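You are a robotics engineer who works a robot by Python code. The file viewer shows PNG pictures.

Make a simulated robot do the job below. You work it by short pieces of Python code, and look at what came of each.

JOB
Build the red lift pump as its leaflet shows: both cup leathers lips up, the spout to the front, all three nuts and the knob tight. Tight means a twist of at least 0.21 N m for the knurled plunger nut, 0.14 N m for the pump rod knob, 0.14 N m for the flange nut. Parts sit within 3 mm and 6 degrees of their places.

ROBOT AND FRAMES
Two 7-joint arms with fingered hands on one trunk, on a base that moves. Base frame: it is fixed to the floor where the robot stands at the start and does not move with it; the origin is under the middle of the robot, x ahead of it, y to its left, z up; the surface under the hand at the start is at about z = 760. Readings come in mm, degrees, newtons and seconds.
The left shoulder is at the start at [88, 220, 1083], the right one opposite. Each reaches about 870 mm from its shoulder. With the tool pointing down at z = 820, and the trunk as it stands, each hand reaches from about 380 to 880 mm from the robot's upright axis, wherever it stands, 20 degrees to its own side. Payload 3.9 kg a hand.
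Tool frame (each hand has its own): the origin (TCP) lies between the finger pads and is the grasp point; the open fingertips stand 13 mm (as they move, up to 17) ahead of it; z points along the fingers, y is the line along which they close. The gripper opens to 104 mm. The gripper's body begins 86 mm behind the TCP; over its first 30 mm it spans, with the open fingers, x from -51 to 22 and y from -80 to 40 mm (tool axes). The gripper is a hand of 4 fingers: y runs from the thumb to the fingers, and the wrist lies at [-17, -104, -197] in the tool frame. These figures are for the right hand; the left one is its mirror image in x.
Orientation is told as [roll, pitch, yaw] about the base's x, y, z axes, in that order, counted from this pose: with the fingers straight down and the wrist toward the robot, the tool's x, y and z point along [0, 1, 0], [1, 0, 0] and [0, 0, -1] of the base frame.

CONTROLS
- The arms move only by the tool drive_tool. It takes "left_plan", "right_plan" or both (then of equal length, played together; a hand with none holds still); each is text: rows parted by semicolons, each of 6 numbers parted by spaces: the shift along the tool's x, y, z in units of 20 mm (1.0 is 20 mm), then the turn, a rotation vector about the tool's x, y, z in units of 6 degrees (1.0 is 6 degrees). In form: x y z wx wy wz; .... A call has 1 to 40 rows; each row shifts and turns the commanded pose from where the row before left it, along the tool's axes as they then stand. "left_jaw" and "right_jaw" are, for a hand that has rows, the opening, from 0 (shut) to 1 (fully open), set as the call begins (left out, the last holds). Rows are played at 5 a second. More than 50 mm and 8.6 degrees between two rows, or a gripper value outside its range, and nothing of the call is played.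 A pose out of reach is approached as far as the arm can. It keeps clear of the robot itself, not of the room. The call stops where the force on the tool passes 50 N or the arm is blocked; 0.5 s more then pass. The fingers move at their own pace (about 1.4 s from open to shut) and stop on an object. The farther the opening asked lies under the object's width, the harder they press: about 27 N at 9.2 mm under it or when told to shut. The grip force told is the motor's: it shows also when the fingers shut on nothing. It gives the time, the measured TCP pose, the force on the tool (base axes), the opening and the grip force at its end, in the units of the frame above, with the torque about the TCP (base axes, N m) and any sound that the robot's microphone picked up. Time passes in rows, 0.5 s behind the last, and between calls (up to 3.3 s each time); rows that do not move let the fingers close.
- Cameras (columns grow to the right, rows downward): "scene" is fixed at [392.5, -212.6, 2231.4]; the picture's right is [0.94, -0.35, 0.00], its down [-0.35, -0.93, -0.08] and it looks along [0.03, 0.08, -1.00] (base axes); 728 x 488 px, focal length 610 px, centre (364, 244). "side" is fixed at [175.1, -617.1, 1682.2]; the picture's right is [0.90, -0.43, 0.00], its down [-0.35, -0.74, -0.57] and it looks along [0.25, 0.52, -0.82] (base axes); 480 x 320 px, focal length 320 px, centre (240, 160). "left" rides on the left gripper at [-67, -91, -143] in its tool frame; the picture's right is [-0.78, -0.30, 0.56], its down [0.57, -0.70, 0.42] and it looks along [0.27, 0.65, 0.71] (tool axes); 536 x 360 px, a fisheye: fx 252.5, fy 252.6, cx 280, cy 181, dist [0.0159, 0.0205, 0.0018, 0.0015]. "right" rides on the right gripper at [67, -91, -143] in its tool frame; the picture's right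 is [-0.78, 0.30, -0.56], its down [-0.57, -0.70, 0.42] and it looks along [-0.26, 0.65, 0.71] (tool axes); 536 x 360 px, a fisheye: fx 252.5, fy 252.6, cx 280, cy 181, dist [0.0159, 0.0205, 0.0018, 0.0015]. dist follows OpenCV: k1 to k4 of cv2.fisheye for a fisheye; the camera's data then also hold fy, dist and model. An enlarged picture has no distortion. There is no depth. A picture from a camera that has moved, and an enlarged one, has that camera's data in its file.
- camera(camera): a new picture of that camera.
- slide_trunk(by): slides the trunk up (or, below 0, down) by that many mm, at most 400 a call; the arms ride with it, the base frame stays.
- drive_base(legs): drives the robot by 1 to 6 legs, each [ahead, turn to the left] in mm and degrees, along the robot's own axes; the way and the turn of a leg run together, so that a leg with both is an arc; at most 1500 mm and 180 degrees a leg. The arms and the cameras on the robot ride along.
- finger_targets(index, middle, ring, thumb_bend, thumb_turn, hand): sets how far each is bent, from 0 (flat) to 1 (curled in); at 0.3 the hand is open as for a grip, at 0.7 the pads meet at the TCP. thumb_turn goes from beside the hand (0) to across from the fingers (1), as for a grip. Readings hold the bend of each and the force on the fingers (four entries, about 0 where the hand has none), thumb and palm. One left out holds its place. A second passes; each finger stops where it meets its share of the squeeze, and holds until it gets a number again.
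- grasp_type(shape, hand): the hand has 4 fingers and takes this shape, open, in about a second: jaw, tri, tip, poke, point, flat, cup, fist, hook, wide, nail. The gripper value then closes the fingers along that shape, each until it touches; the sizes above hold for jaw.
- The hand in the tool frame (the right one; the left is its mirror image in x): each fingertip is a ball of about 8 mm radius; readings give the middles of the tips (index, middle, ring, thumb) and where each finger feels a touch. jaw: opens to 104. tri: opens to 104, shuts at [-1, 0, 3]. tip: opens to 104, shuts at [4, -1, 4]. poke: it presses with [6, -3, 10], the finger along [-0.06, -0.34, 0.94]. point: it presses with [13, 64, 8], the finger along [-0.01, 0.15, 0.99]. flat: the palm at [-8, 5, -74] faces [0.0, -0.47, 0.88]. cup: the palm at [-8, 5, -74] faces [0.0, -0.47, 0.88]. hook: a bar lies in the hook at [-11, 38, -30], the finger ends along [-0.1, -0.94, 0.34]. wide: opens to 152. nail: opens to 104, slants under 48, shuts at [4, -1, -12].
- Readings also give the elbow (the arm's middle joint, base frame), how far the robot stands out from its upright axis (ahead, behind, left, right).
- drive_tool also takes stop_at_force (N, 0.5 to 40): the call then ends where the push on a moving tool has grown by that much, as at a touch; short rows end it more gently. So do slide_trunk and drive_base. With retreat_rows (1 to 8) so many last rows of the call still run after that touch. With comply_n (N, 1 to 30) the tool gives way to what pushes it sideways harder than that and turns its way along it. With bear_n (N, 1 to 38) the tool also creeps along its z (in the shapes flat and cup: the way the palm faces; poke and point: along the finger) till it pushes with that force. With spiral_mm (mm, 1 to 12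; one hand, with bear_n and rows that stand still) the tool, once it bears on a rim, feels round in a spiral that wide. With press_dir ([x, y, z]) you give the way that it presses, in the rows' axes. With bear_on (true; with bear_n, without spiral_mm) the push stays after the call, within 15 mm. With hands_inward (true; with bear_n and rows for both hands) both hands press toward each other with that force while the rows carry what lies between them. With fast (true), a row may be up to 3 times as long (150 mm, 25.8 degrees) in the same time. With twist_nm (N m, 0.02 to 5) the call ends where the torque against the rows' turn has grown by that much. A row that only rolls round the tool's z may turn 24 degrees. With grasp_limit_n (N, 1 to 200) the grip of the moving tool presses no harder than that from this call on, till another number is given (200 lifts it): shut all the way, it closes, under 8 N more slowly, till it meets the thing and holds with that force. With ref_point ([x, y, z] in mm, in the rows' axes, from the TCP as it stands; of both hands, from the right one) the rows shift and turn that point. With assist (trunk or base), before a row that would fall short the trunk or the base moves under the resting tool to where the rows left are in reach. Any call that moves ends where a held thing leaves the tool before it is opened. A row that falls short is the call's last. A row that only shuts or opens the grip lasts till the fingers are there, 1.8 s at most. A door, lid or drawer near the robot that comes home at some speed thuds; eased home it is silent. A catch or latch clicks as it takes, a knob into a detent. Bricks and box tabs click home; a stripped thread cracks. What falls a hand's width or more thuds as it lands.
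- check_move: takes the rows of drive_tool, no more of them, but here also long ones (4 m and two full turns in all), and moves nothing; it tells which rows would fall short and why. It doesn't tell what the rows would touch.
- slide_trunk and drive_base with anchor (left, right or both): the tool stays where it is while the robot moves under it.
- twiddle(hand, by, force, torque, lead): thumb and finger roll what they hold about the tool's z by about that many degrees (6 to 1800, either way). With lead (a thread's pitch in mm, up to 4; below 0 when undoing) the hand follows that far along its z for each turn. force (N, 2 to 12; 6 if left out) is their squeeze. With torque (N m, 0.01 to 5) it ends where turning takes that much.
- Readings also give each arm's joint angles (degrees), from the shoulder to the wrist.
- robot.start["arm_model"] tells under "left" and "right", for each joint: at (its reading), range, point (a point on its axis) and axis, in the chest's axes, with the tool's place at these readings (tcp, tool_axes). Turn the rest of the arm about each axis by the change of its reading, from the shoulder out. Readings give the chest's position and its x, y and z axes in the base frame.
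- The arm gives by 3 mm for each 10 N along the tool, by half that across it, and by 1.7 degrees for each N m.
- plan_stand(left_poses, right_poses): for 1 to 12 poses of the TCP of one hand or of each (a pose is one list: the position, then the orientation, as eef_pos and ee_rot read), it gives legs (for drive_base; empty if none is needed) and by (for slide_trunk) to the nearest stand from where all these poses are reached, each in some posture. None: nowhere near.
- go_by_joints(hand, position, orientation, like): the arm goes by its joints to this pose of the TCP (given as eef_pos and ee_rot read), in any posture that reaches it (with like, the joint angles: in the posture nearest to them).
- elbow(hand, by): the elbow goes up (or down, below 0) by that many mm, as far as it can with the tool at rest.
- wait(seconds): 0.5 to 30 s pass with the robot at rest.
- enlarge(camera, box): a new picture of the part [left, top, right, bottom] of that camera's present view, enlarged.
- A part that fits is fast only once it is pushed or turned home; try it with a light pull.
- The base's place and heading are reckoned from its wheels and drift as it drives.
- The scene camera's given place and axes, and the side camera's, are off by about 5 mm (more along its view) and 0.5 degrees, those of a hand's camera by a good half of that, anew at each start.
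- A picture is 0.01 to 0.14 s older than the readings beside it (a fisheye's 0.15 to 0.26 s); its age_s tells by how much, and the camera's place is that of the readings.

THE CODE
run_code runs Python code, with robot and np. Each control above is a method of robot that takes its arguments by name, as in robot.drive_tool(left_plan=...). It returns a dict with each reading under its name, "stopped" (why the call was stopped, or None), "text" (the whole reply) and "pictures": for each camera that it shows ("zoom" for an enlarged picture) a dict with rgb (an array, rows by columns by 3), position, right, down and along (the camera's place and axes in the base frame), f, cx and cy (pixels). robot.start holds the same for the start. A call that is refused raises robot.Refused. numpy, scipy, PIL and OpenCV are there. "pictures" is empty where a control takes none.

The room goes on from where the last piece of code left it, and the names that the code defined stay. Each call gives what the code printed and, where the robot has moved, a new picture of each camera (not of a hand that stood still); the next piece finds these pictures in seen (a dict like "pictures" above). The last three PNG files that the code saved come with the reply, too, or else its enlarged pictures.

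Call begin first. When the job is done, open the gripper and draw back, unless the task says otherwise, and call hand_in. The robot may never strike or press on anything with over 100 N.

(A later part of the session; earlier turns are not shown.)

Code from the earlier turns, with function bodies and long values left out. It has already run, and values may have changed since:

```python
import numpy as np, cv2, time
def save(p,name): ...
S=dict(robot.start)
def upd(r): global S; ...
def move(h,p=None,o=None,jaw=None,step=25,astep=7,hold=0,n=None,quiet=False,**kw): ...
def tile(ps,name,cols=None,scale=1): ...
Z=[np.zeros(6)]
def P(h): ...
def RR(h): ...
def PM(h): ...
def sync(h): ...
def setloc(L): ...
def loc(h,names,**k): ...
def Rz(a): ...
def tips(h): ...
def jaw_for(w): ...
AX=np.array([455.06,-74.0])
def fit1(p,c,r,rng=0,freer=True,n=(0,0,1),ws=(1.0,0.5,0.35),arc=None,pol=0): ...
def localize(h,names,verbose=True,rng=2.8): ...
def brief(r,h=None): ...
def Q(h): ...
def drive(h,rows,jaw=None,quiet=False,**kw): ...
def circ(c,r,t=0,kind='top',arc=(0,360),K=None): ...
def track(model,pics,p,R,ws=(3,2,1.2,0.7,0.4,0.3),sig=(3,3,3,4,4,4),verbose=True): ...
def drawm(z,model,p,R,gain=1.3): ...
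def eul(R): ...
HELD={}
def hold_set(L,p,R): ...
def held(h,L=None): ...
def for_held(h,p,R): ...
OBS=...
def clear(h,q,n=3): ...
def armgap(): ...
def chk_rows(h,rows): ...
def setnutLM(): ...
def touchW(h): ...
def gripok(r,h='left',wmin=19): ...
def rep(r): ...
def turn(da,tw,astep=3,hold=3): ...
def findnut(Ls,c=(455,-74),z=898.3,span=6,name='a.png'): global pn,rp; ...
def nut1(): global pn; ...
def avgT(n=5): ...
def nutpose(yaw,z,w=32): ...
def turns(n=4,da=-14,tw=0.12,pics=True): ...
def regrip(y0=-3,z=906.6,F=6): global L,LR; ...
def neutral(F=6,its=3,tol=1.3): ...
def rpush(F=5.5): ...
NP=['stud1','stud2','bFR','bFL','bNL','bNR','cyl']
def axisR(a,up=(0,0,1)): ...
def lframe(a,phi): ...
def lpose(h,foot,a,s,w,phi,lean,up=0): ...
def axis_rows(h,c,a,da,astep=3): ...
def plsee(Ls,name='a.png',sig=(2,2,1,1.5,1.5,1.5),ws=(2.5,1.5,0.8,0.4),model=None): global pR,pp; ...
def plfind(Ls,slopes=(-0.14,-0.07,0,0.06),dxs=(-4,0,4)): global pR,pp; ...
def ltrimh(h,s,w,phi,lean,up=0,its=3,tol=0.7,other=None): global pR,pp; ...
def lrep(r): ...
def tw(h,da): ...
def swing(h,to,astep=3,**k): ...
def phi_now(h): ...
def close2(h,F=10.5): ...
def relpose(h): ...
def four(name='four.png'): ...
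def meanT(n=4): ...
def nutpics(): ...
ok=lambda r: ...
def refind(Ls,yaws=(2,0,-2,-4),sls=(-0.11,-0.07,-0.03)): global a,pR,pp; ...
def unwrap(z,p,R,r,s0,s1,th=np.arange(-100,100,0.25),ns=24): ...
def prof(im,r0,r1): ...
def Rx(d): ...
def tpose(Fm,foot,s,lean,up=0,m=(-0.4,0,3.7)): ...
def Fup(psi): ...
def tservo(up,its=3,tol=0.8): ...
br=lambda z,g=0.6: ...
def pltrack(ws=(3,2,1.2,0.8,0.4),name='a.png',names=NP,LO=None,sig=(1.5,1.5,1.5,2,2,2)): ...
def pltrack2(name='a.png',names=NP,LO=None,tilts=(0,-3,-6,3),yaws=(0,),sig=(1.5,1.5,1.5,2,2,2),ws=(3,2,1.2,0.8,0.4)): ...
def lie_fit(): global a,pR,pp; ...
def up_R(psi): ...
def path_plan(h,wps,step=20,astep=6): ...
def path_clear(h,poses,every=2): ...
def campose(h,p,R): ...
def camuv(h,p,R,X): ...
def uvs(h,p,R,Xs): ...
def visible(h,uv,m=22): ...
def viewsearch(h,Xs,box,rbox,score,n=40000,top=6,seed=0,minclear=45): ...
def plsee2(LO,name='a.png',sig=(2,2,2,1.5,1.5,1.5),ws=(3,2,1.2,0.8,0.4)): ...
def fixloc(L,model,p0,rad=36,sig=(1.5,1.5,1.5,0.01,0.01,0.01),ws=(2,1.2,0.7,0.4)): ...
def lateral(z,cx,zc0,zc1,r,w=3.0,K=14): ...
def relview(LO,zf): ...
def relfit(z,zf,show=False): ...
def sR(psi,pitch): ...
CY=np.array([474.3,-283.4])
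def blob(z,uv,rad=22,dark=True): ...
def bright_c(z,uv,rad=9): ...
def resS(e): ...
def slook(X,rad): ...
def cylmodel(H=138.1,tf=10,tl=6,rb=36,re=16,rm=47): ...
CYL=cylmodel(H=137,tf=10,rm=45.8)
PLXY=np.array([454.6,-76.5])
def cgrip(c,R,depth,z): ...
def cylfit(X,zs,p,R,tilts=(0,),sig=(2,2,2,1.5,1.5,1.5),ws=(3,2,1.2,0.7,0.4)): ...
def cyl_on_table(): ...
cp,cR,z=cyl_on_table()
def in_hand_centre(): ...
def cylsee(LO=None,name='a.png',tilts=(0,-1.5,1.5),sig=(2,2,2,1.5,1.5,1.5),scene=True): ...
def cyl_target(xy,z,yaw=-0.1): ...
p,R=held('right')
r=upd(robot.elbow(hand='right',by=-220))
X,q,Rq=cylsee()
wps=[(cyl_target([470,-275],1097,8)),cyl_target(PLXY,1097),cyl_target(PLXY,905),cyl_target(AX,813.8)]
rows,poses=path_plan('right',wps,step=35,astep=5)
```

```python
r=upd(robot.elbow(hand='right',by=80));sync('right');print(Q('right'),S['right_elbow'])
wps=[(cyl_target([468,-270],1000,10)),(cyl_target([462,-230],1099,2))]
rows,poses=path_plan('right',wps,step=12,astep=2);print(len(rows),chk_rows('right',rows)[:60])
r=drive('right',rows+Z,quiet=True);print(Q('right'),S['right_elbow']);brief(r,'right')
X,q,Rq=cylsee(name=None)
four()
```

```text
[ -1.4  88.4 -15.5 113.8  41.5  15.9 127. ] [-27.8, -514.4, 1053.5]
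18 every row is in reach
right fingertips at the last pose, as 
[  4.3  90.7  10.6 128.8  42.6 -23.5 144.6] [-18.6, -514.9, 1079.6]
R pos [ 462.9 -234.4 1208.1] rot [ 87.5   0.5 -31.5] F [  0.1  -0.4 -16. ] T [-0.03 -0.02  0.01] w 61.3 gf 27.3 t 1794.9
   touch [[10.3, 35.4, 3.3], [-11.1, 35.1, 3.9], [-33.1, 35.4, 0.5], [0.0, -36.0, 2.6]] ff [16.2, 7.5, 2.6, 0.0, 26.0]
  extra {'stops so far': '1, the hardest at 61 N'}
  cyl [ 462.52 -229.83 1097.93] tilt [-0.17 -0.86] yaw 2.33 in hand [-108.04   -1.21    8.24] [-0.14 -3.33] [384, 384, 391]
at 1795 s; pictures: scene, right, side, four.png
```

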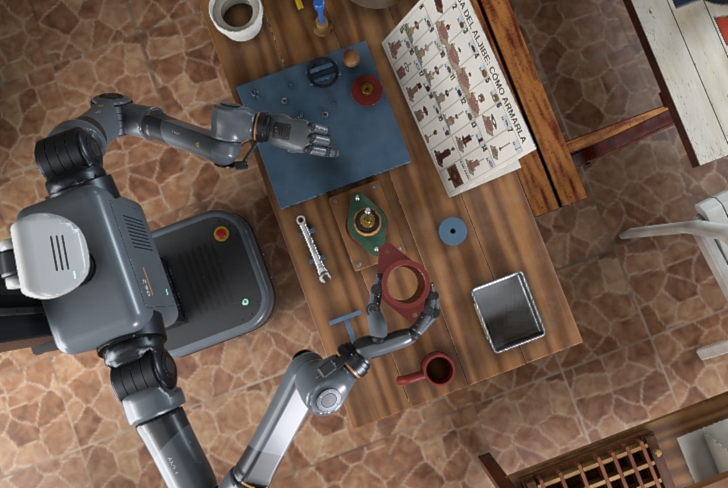

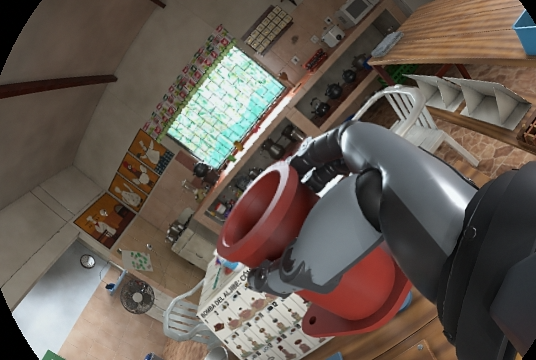

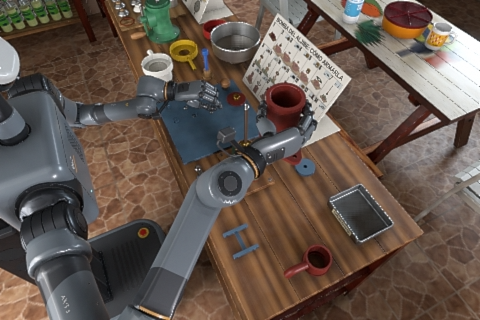

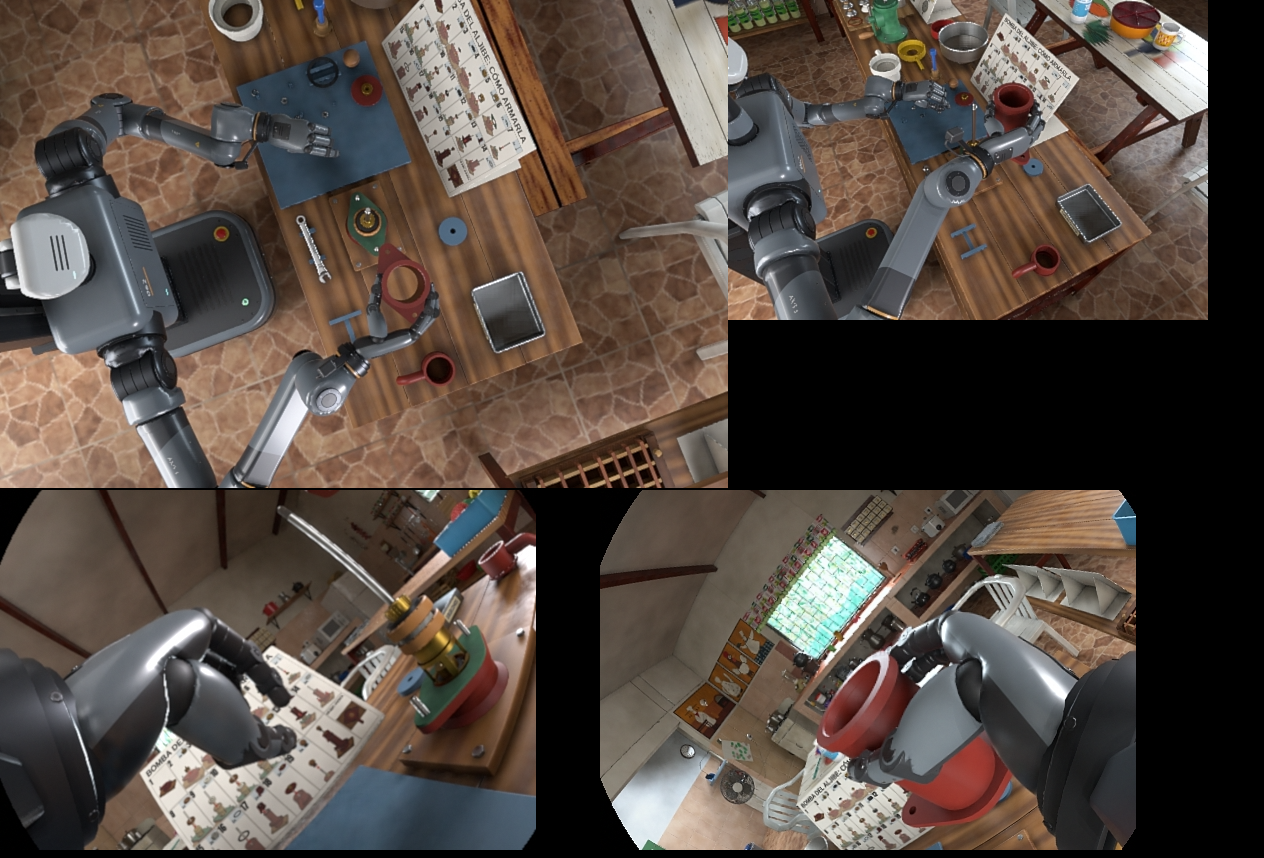

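```python
r=upd(robot.elbow(hand='right',by=-130));sync('right');print(Q('right'),S['right_elbow'],PM('right'))
X,q,Rq=cylsee(name=None,tilts=(0,))
wps=[cyl_target(PLXY,1100)]
rows,poses=path_plan('right',wps,step=10,astep=2);c=chk_rows('right',rows+path_plan('right',wps+[cyl_target(AX,814)],step=10,astep=2)[0][len(rows):][:40-len(rows)]);print(len(rows),c[:60])
r=drive('right',rows+Z,quiet=True);print(Q('right'),S['right_elbow']);brief(r,'right')
X,q,Rq=cylsee()
```

```text
[ 19.1  60.5   9.8 131.   49.9 -48.4 116.1] [49.7, -468.8, 955.3] [ 463.2 -234.6 1208.2]
  cyl [ 464.79 -230.78 1095.15] tilt [-1.22 -0.22] yaw 2.94 in hand [-110.42    0.11    8.31] [-1.2  -3.47] [363]
16 every row is in reach
right fingertips at the last pose, as 
[ 42.3  50.3 -20.8 135.2  18.6 -66.4 138.8] [147.2, -412.4, 965.3]
R pos [ 453.1  -77.5 1209.9] rot [ 87.3   0.5 -34.5] F [ -0.3  -0.1 -15.1] T [-0.02 -0.02 -0.01] w 59.6 gf 27.4 t 1801.5
   touch [[9.4, 35.3, 3.8], [-10.8, 35.2, 4.4], [-32.3, 35.3, -0.3], [-0.8, -36.6, 3.8]] ff [15.8, 7.8, 3.4, 0.0, 26.8]
  extra {'stops so far': '1, the hardest at 61 N'}
  cyl [ 451.42  -75.39 1100.66] tilt [ 0.17 -1.01] yaw -0.14 in hand [-109.5    -2.38    7.46] [ 0.11 -3.53] [349, 349, 342]
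at 1802 s; pictures: scene, right, side, a.png
```

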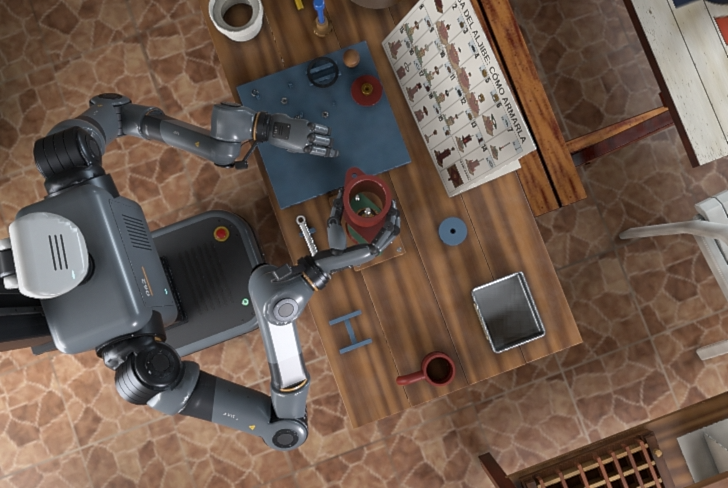

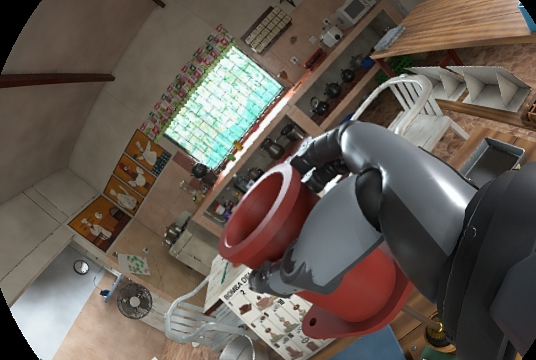

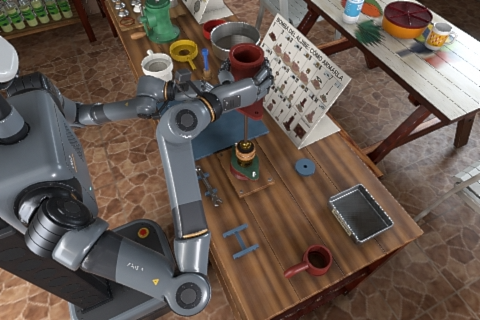

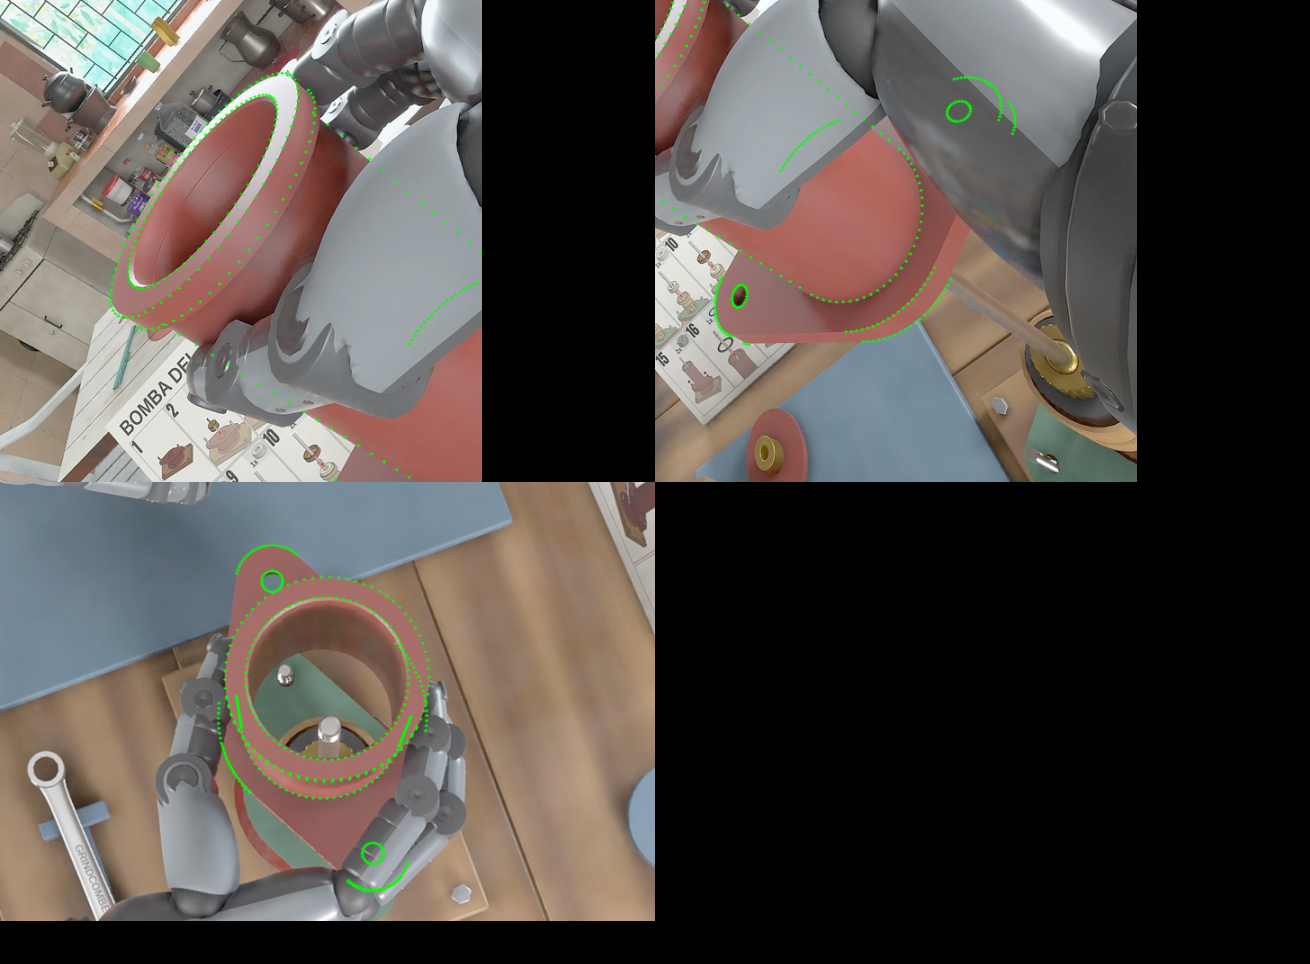

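```python
wps=[cyl_target(PLXY,1060),cyl_target(PLXY,920)]
rows,poses=path_plan('right',wps,step=9,astep=2);c=chk_rows('right',rows);print(len(rows),c[:60])
r=drive('right',rows+Z,quiet=True,stop_at_force=6);print(Q('right'),S['right_elbow'],armgap());brief(r,'right')
LO=loc('left',NP)
X,q,Rq=cylsee(LO)
```

```text
21 every row is in reach
right fingertips at the last pose, as 
[ 13.7  42.6 -29.4 131.6 -12.  -43.6 142.4] [39.9, -402.4, 864.4] [(198, 'palm', 'neck'), (206, 'palm', 'palm')]
R pos [ 454.   -80.4 1028.2] rot [ 87.3   0.5 -34.5] F [  0.3  -1.1 -15.4] T [-0.07  0.06 -0.05] w 59.6 gf 27.4 t 1809.8
   touch [[10.1, 35.3, 4.2], [-11.6, 34.5, 5.1], [-33.0, 34.8, -0.4], [-1.7, -36.7, 2.5]] ff [15.7, 7.9, 3.5, 0.1, 26.8]
  extra {'stops so far': '1, the hardest at 61 N'}
loc left [434.41  97.26 925.36] [ 15.22 -47.86 -42.38] corr [-1.05  0.97  1.15] {'stud1': (0.11, 0.4), 'stud2': (0.12, 0.4)}
  cyl [454.31 -77.95 919.61] tilt [ 0.14 -1.08] yaw 0.49 in hand [-109.63   -1.38    7.22] [ 0.07 -3.63] [380, 386, 377]
at 1810 s; pictures: scene, right, side, a.png
```

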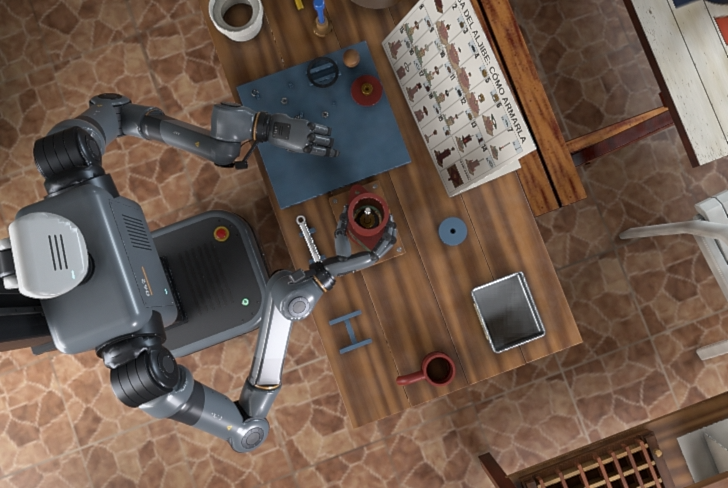

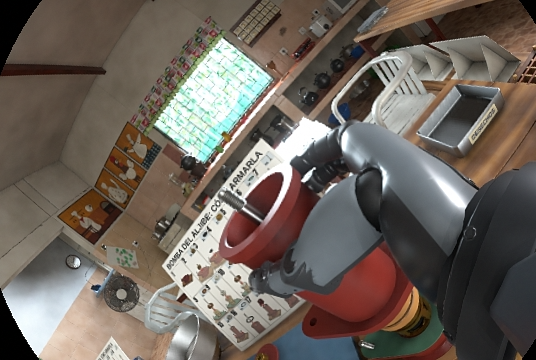

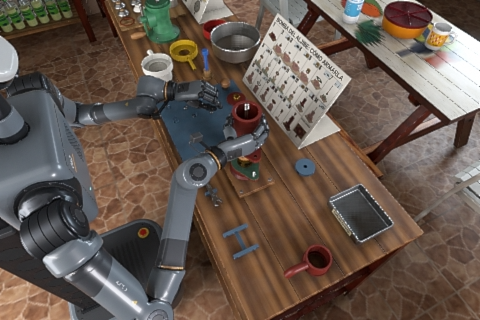

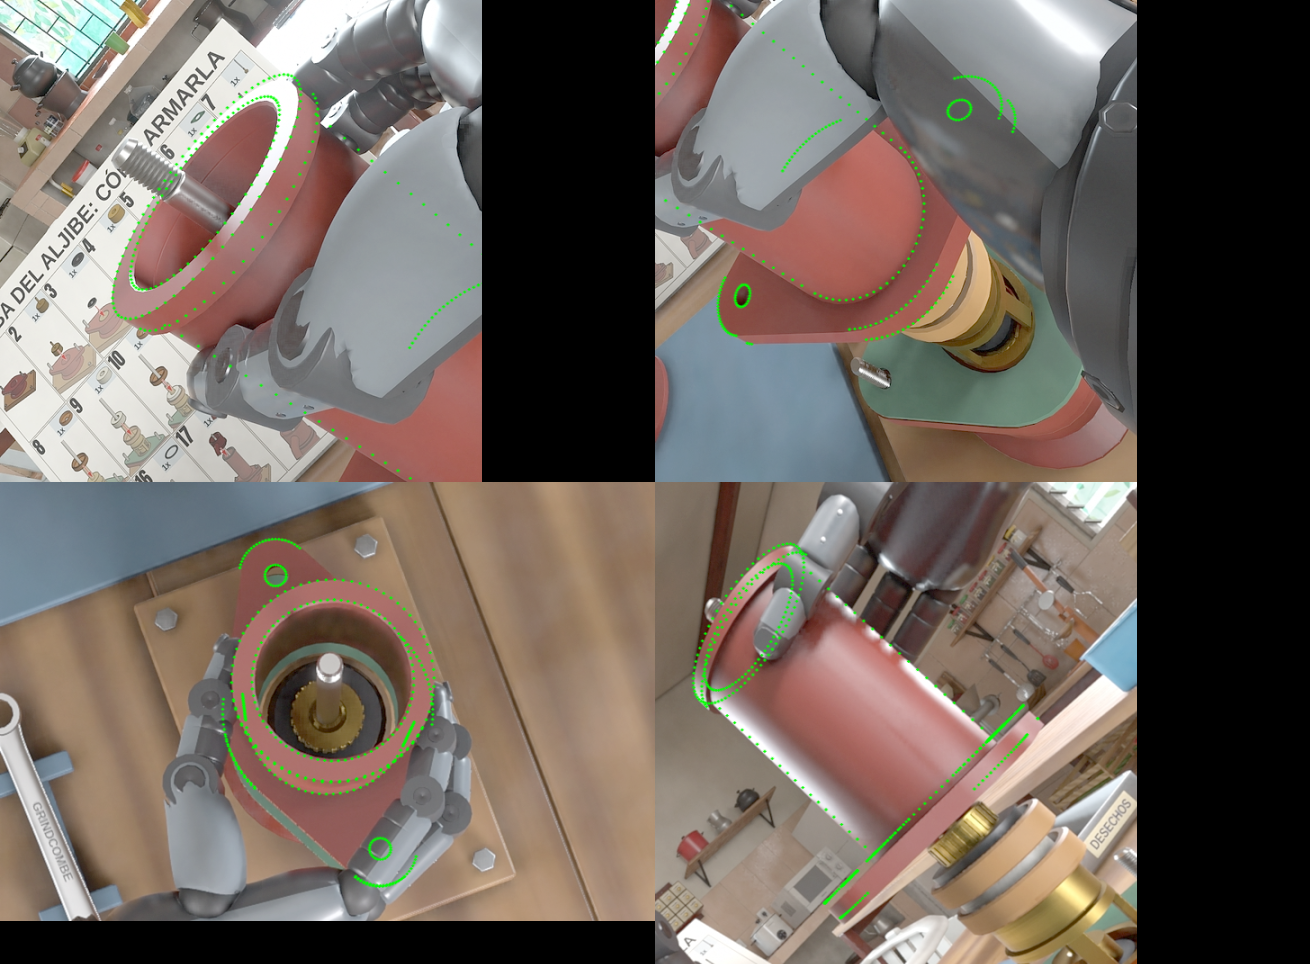

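```python
def topfit(zf,name=None,p=None,R=None,verbose=True):
    """cylinder by the overhead camera alone, its foot height given"""
    if p is None: p,R=held('right')
    z=slook([p[0],p[1],zf+40],88)
    m=[circ((0,0,137),39.9,kind='far'),circ((0,0,137),31.9,kind='top'),circ((0,0,137),39.9,kind='near'),circ((0,64,10),4.65,t=10,kind='hole'),CYL[6],circ((0,0,0.5),31.1,kind='far',arc=(10,140),K=50)]+CYL[8:10]+CYL[13:15]
    q,Rq=track(m,[z],np.r_[p[:2],zf],R,sig=(2,2,0.01,1,1,1),ws=(2,1.2,0.7,0.4),verbose=False)
    if verbose: print('  top view: foot',q,'tilt',np.round(Rq[:2,2]*57.3,2),'yaw %.2f'%eul(Rq)[2],'hole1',q+Rq@[0,64,0],'hole2',q+Rq@[0,-64,0],LASTINL)
    if name: save(cv2.resize(drawm(br(z,0.7),m,q,Rq),None,fx=1.6,fy=1.6),name)
    return q,Rq,z
q,Rq,z=topfit(919.6)
X=localize('right',[],verbose=False);setloc(X);hold_set(X,q,Rq)
r=move('right',*for_held('right',np.r_[PLXY,902],Rz(-0.1)),step=3,astep=0.5,hold=2,quiet=True,stop_at_force=4);brief(r,'right')
LO=loc('left',NP);X,q,Rq=cylsee(LO,name='b.png')
q,Rq,z=topfit(q[2],'a.png')
z=slook(np.r_[PLXY,900],40)
for c,rr in((np.r_[PLXY,1078.5],3.95),(np.r_[PLXY,910.3],15.6),(np.r_[PLXY,893.7],29.8)):
    f=fit1(slook(c,40),c,rr,rng=1.5,freer=False,ws=(0.8,0.5,0.4));print(f['c'],f['inl'])
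```

```text
top view: foot [454.43 -77.78 919.6 ] tilt [ 0.07 -1.21] yaw -0.24 hole1 [454.7  -13.8  920.95] hole2 [ 454.17 -141.77  918.25] 190
R pos [ 455.8  -78.6 1012. ] rot [ 86.3  -0.2 -33.9] F [  0.    -0.04 -15.6 ] T [-0.05  0.04 -0.01] w 59.6 gf 26.9 t 1812.2
   touch [[10.2, 35.0, 4.7], [-10.3, 35.0, 4.3], [-32.9, 34.7, -0.6], [-1.7, -36.5, 3.0]] ff [15.7, 7.9, 3.4, 0.0, 26.8]
  extra {'stops so far': '1, the hardest at 61 N'}
loc left [434.38  96.5  923.1 ] [ 15.17 -47.88 -42.19] corr [-0.98  0.21 -1.11] {'bNL': (0.05, 0.5), 'bNR': (0.09, 0.4)}
  cyl [454.68 -76.13 900.57] tilt [-0.08  0.03] yaw 0.32 in hand [-109.7    -1.89    7.92] [ 0.   -3.77] [414, 423, 422]
  top view: foot [454.82 -75.83 900.57] tilt [-0.18 -0.17] yaw 0.18 hole1 [454.62 -11.84 900.76] hole2 [ 455.02 -139.83  900.37] 177
[ 454.6   -76.52 1078.5 ] 0.9791666666666666
[454.83 -76.9  910.3 ] 0.6354166666666666
[454.63 -77.08 893.7 ] 0.3125
at 1813 s; pictures: scene, right, side, b.png, a.png
```

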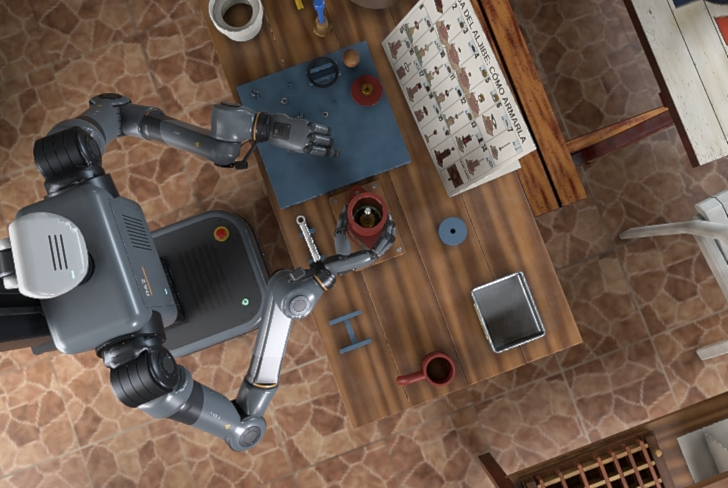

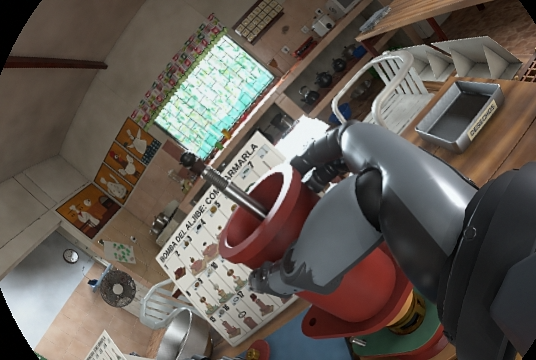

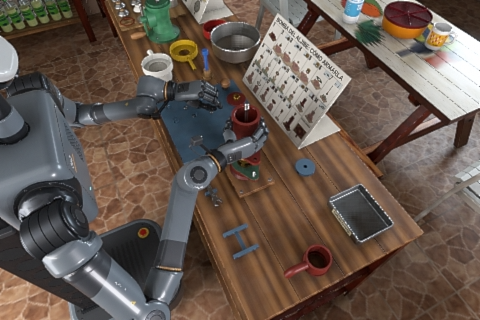

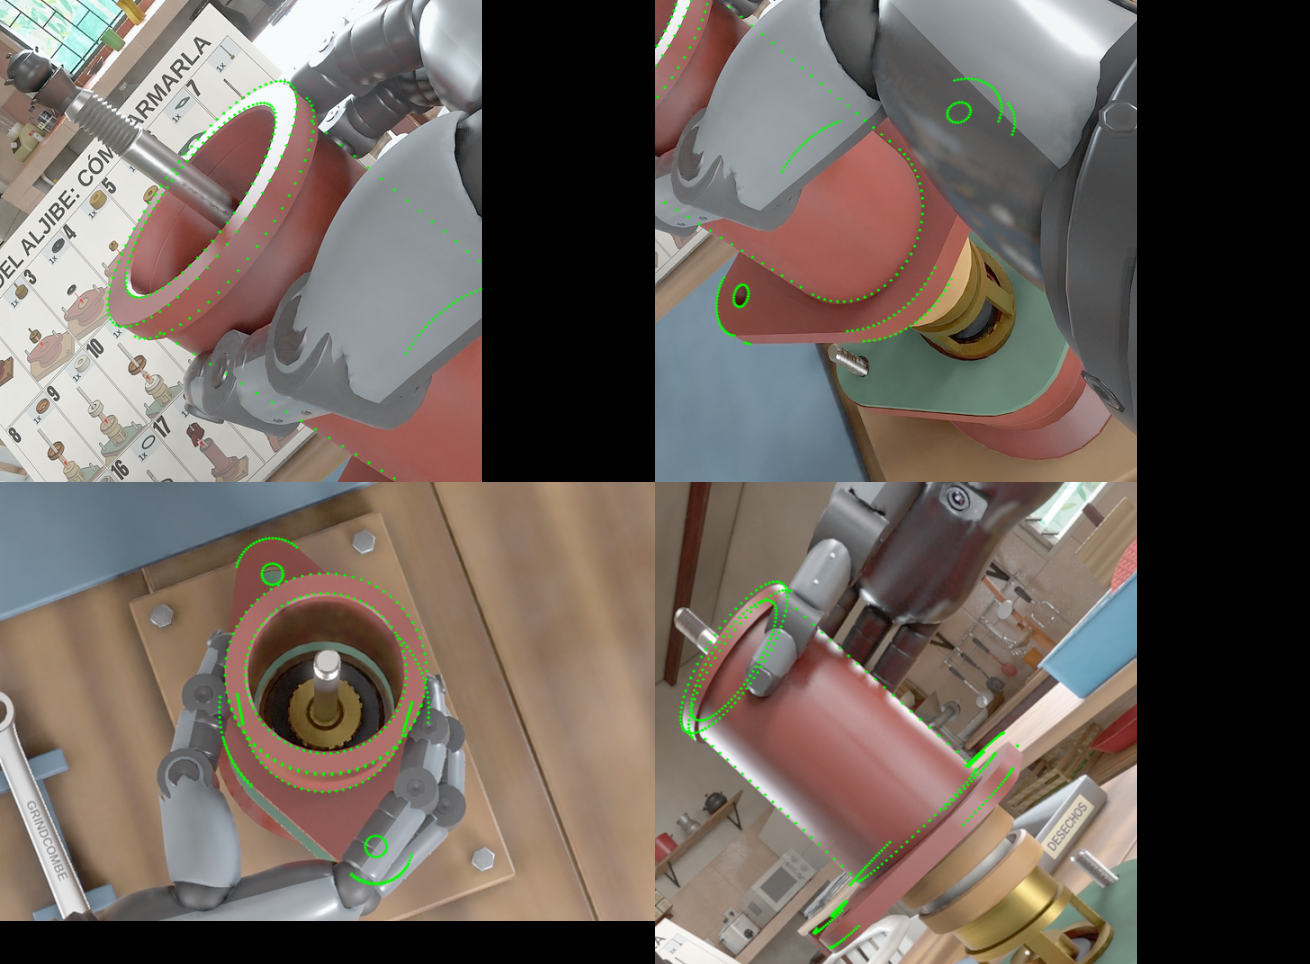

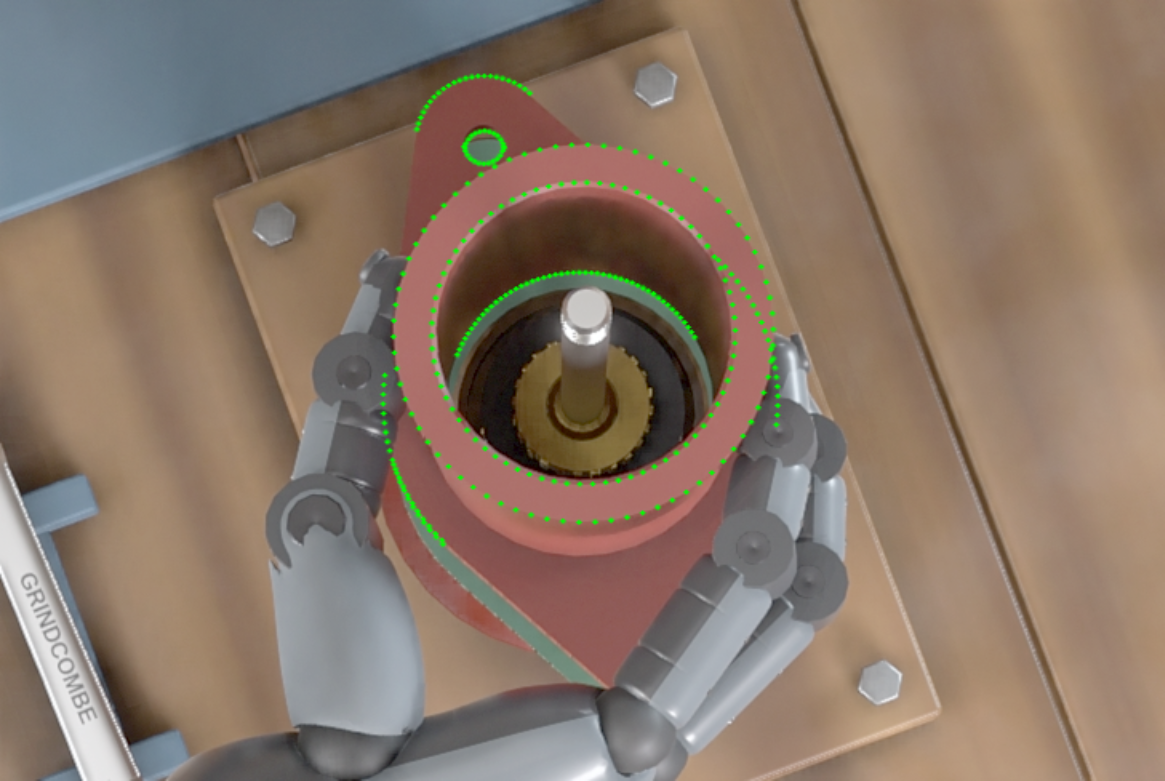

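```python
X=localize('right',[],verbose=False);setloc(X);hold_set(X,q,Rq)
r=move('right',P('right')+[-0.1,-0.8,-2],step=1,hold=1,quiet=True,stop_at_force=3)
q,Rq,z=topfit(held('right')[0][2])
r=move('right',P('right')+[0,0,-14],step=1,hold=1,quiet=True,stop_at_force=4);brief(r,'right')
q,Rq,z=topfit(held('right')[0][2])
if not r['stopped']:
    r=move('right',P('right')+[0,0,-26],step=1.5,hold=1,quiet=True,stop_at_force=4);brief(r,'right')
LO=loc('left',NP);X,q,Rq=cylsee(LO,name='b.png')
q,Rq,z=topfit(q[2],'a.png')
c=np.r_[PLXY,1078.5];f=fit1(slook(c,40),c,3.95,rng=3,freer=False,ws=(0.8,0.5,0.4));print(f['c'],f['inl'])
```

```text
top view: foot [455.13 -76.38 898.46] tilt [-0.16 -0.18] yaw 0.13 hole1 [454.98 -12.38 898.66] hole2 [ 455.28 -140.38  898.27] 177
R pos [ 454.   -78.3 1007.4] rot [ 86.3  -0.1 -33.9] F [ -0.8   0.3 -15.1] T [-0.02  0.04 -0.01] w 53.8 gf 26.6 t 1815.9
   touch [[10.4, 34.6, 4.2], [-10.8, 34.8, 3.7], [-33.2, 35.6, 0.5], [-2.5, -37.5, 2.7]] ff [17.0, 9.0, 3.8, 0.1, 29.5]
  STOPPED: stopped in row 5 (right hand): the force on the tool changed by as much as was asked; the commanded pose now l
  extra {'stops so far': '1, the hardest at 61 N'}
R pos [ 454.   -78.3 1007.4] rot [ 86.3  -0.1 -33.9] F [ -0.8   0.3 -15.1] T [-0.02  0.04 -0.01] w 53.8 gf 26.6 t 1815.9
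   touch [[10.4, 34.6, 4.2], [-10.8, 34.8, 3.7], [-33.2, 35.6, 0.5], [-2.5, -37.5, 2.7]] ff [17.0, 9.0, 3.8, 0.1, 29.5]
  STOPPED: stopped in row 5 (right hand): the force on the tool changed by as much as was asked; the commanded pose now l
  extra {'stops so far': '1, the hardest at 61 N'}
  top view: foot [453.25 -78.76 897.42] tilt [0.13 0.66] yaw -0.42 hole1 [453.72 -14.76 896.68] hole2 [ 452.78 -142.75  898.16] 142
loc left [433.8   97.02 923.96] [ 15.13 -47.7  -42.03] corr [-1.56  0.73 -0.25] {'bFL': (0.14, 0.5), 'bNL': (0.12, 0.6), 'bNR': (0.08, 0.4)}
  cyl [451.69 -78.93 894.66] tilt [0.94 1.29] yaw -2.33 in hand [-111.4    -2.32    5.45] [ 0.01 -2.14] [280, 283, 253]
  top view: foot [453.11 -79.01 894.66] tilt [0.23 0.9 ] yaw -1.12 hole1 [454.36 -15.03 893.65] hole2 [ 451.87 -142.99  895.67] 156
[ 454.65  -76.51 1078.5 ] 0.90625
at 1816 s; pictures: scene, right, side, b.png, a.png
```

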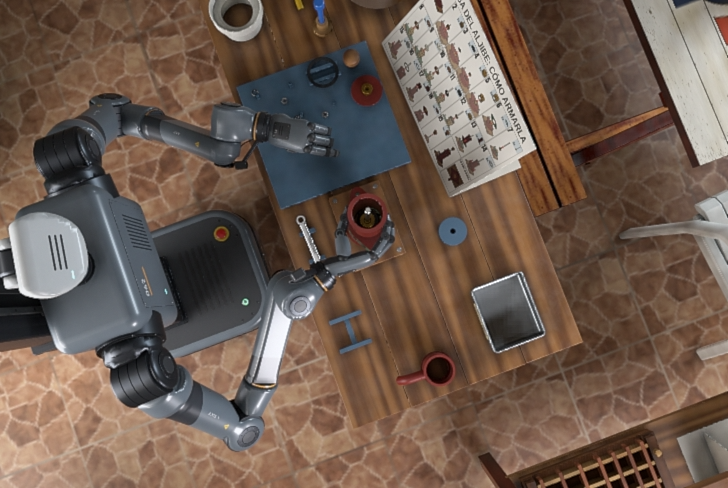

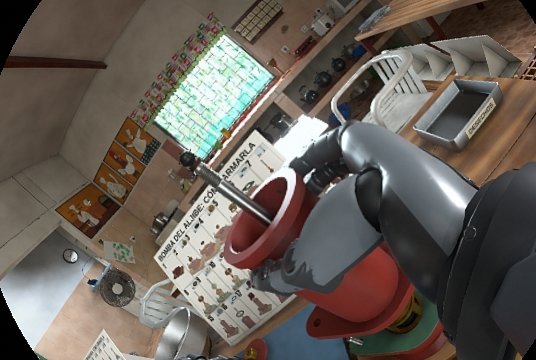

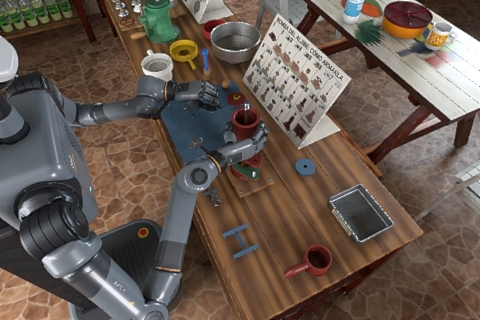

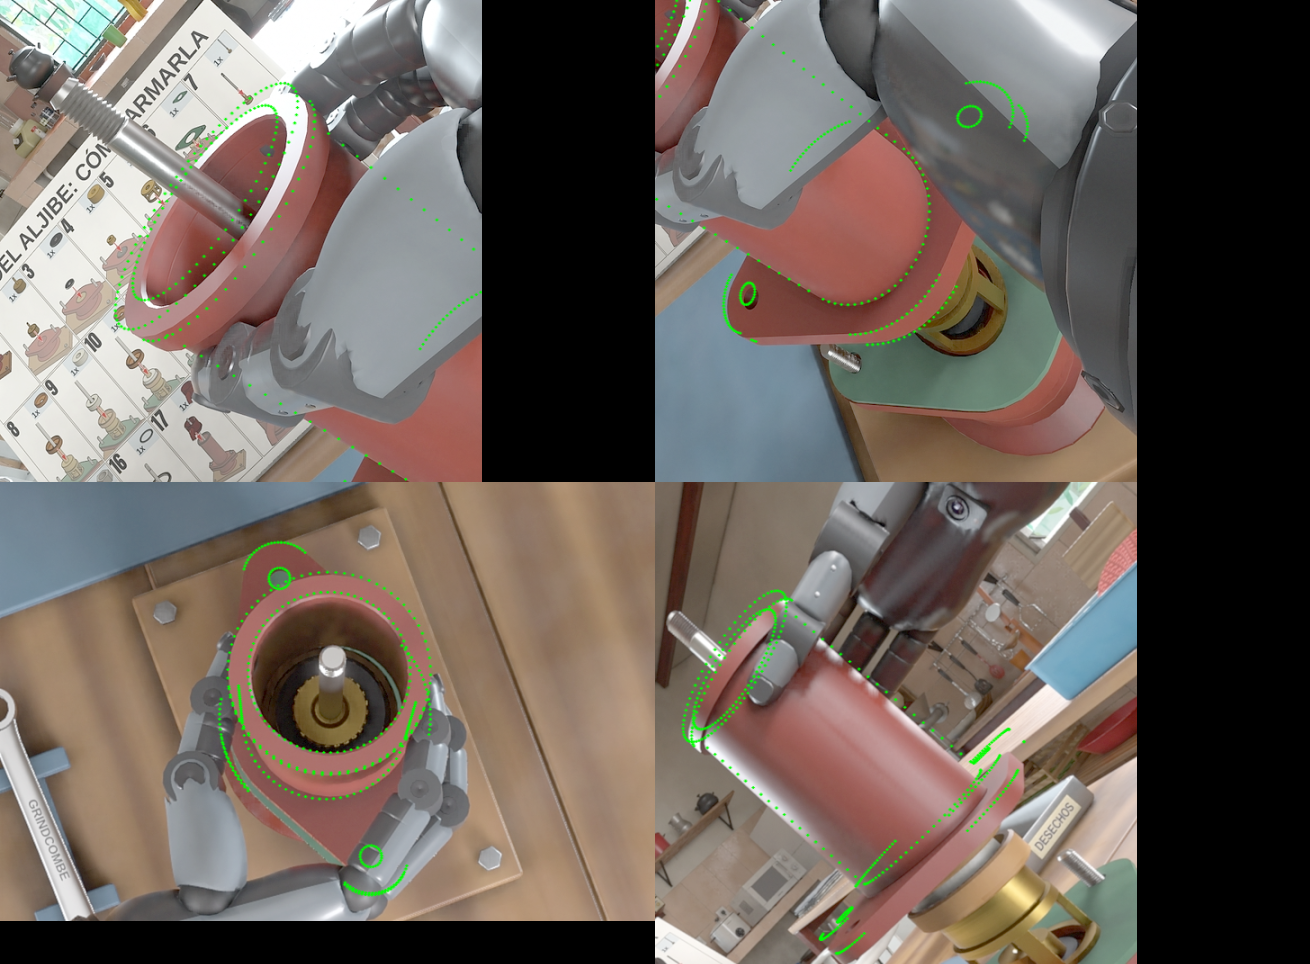

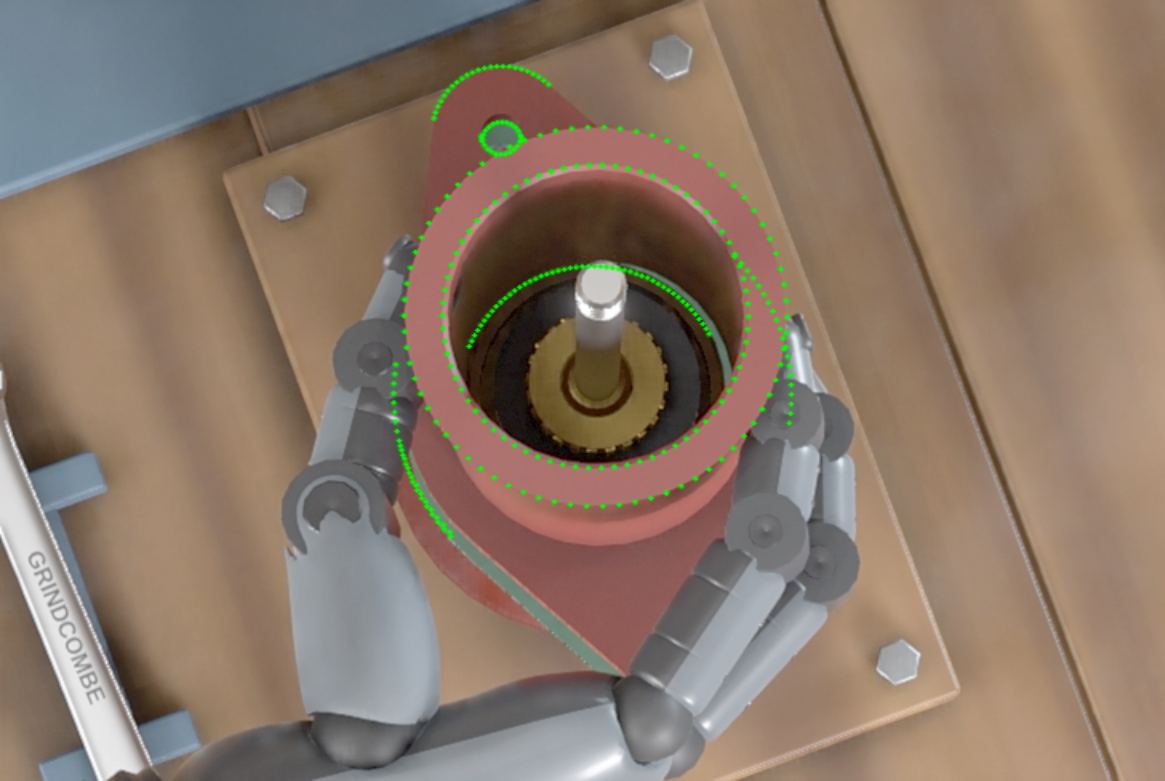

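```python
r=upd(robot.wait(seconds=0.5));brief(r,'right');print(tips('right').tolist(),S['right_bend'])
def cylfind(LO,dzs=(0,-3,-6,-9,-12),tilts=(-2,0,2),name='a.png',p=None,R=None):
    X=localize('right',[],verbose=False)
    if p is None: p,R=held('right',X)
    aa=R[:,2];zs=[z for z in [X.look(p+aa*115,62),X.look(p+aa*5,85),slook(p+aa*60,92),LO.look(p+aa*55,100)] if z is not None];res=[]
    for dz in dzs:
        q,Rq,ns=cylfit(X,zs,p+[0,0,dz],R,tilts,sig=(3,3,3,2,2,2));res.append((max(ns),q,Rq))
    n,q,Rq=max(res,key=lambda x:x[0]);hold_set(X,q,Rq);setloc(X)
    print('  cyl',q,'tilt',np.round(Rq[:2,2]*57.3,2),'yaw %.2f'%eul(Rq)[2],'in hand',HELD['right'][0],np.round(HELD['right'][1][:,2]*57.3,2)[1:],[x[0] for x in res])
    if name: tile([drawm(br(z,0.7),CYL,q,Rq) for z in zs],name,2,0.9)
    return X,q,Rq
X,q,Rq=cylfind(LO,p=np.r_[PLXY,895],R=Rz(-0.5))
```

```text
R pos [ 455.9  -78.3 1006.9] rot [ 86.2  -0.1 -33.9] F [ -0.19  -0.01 -14.94] T [-0.03  0.03  0.  ] w 54.2 gf 23.8 t 1816.9
   touch [[9.4, 34.5, 3.9], [-10.7, 33.9, 4.0], [-33.0, 34.7, -0.6], [-2.1, -37.1, 2.6]] ff [16.0, 8.5, 3.4, 0.0, 27.2]
  extra {'stops so far': '1, the hardest at 61 N'}
[[10.0, 36.3, 4.7], [-10.8, 36.8, 3.8], [-32.7, 39.7, 0.1], [-1.8, -39.3, 3.4]] [0.48, 0.47, 0.47, 0.5, 1.0]
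  cyl [455.54 -75.37 887.15] tilt [-0.68  0.02] yaw -0.76 in hand [-118.68   -0.89   10.77] [-0.58 -4.12] [280, 324, 346, 364, 329]
at 1817 s; pictures: scene, side, a.png
```

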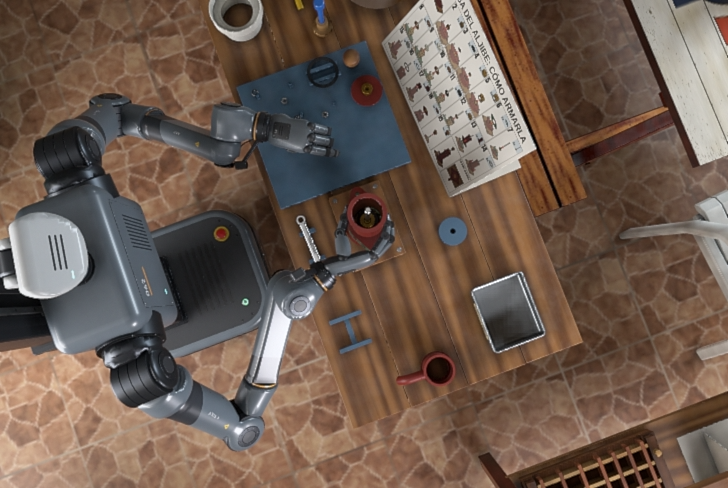

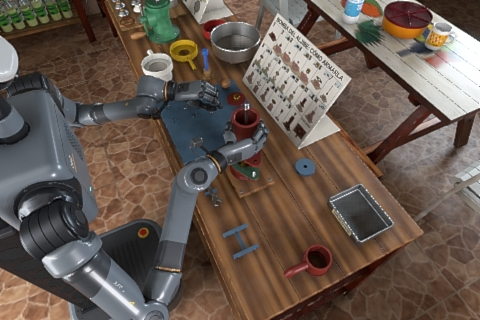

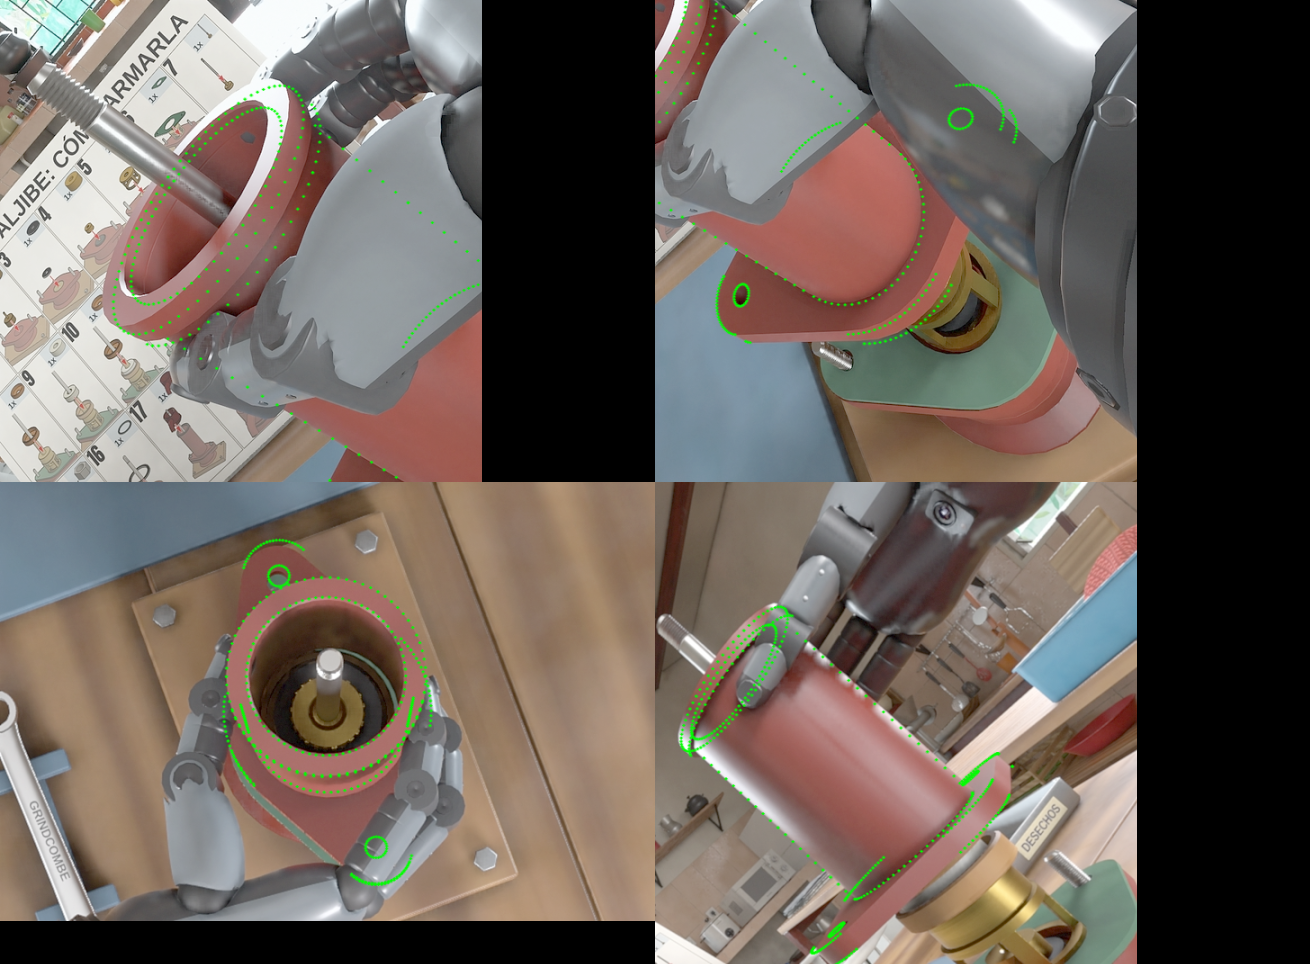

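```python
r=move('right',P('right')+[0,0.5,-24],step=3,hold=0,quiet=True,stop_at_force=6);brief(r,'right')
if not r['stopped']:
    r=move('right',P('right')+[0,1.0,-21],step=3,hold=1,quiet=True,stop_at_force=6);brief(r,'right')
LO=loc('left',NP);X,q,Rq=cylfind(LO,dzs=(2,0,-3),tilts=(0,-1.5),name='b.png')
q,Rq,z=topfit(q[2],'a.png')
c=np.r_[PLXY,1078.5];f=fit1(slook(c,40),c,3.95,rng=3,freer=False,ws=(0.8,0.5,0.4));print(f['c'],f['inl'])
```

```text
R pos [456.1 -78.8 981.2] rot [ 86.2  -0.1 -33.9] F [ -1.2  -0.3 -15. ] T [-0.06  0.08  0.02] w 54.2 gf 24.2 t 1820.5
   touch [[10.1, 34.0, 3.7], [-10.5, 34.0, 3.5], [-32.8, 34.7, -0.6], [-0.8, -36.8, 2.8]] ff [16.4, 8.1, 2.6, 0.0, 27.0]
  extra {'stops so far': '1, the hardest at 61 N'}
R pos [454.9 -76.3 962.5] rot [ 86.1  -0.2 -34. ] F [ -1.6  -1.  -14.4] T [-0.11  0.07  0.05] w 54.4 gf 23.8 t 1822.8
   touch [[9.5, 34.7, 2.9], [-11.2, 33.3, 4.2], [-33.1, 35.1, -0.1], [-1.7, -36.8, 3.4]] ff [14.8, 9.0, 3.2, 0.0, 26.3]
  extra {'stops so far': '1, the hardest at 61 N'}
loc left [433.71  96.79 924.2 ] [ 15.11 -47.65 -42.07] corr [-1.54  0.72 -0.15] {'bFL': (0.14, 0.5), 'bNL': (0.13, 0.5), 'bNR': (0.1, 0.4)}
  cyl [455.08 -77.26 846.32] tilt [-0.06  1.27] yaw 0.96 in hand [-115.77   -0.37    6.72] [-0.61 -2.79] [346, 317, 323]
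  top view: foot [455.51 -78.6  846.32] tilt [-0.21  1.81] yaw 0.87 hole1 [454.55 -14.64 844.29] hole2 [ 456.48 -142.56  848.34] 164
[ 454.7   -76.44 1078.5 ] 0.8958333333333334
at 1823 s; pictures: scene, right, side, b.png, a.png
```

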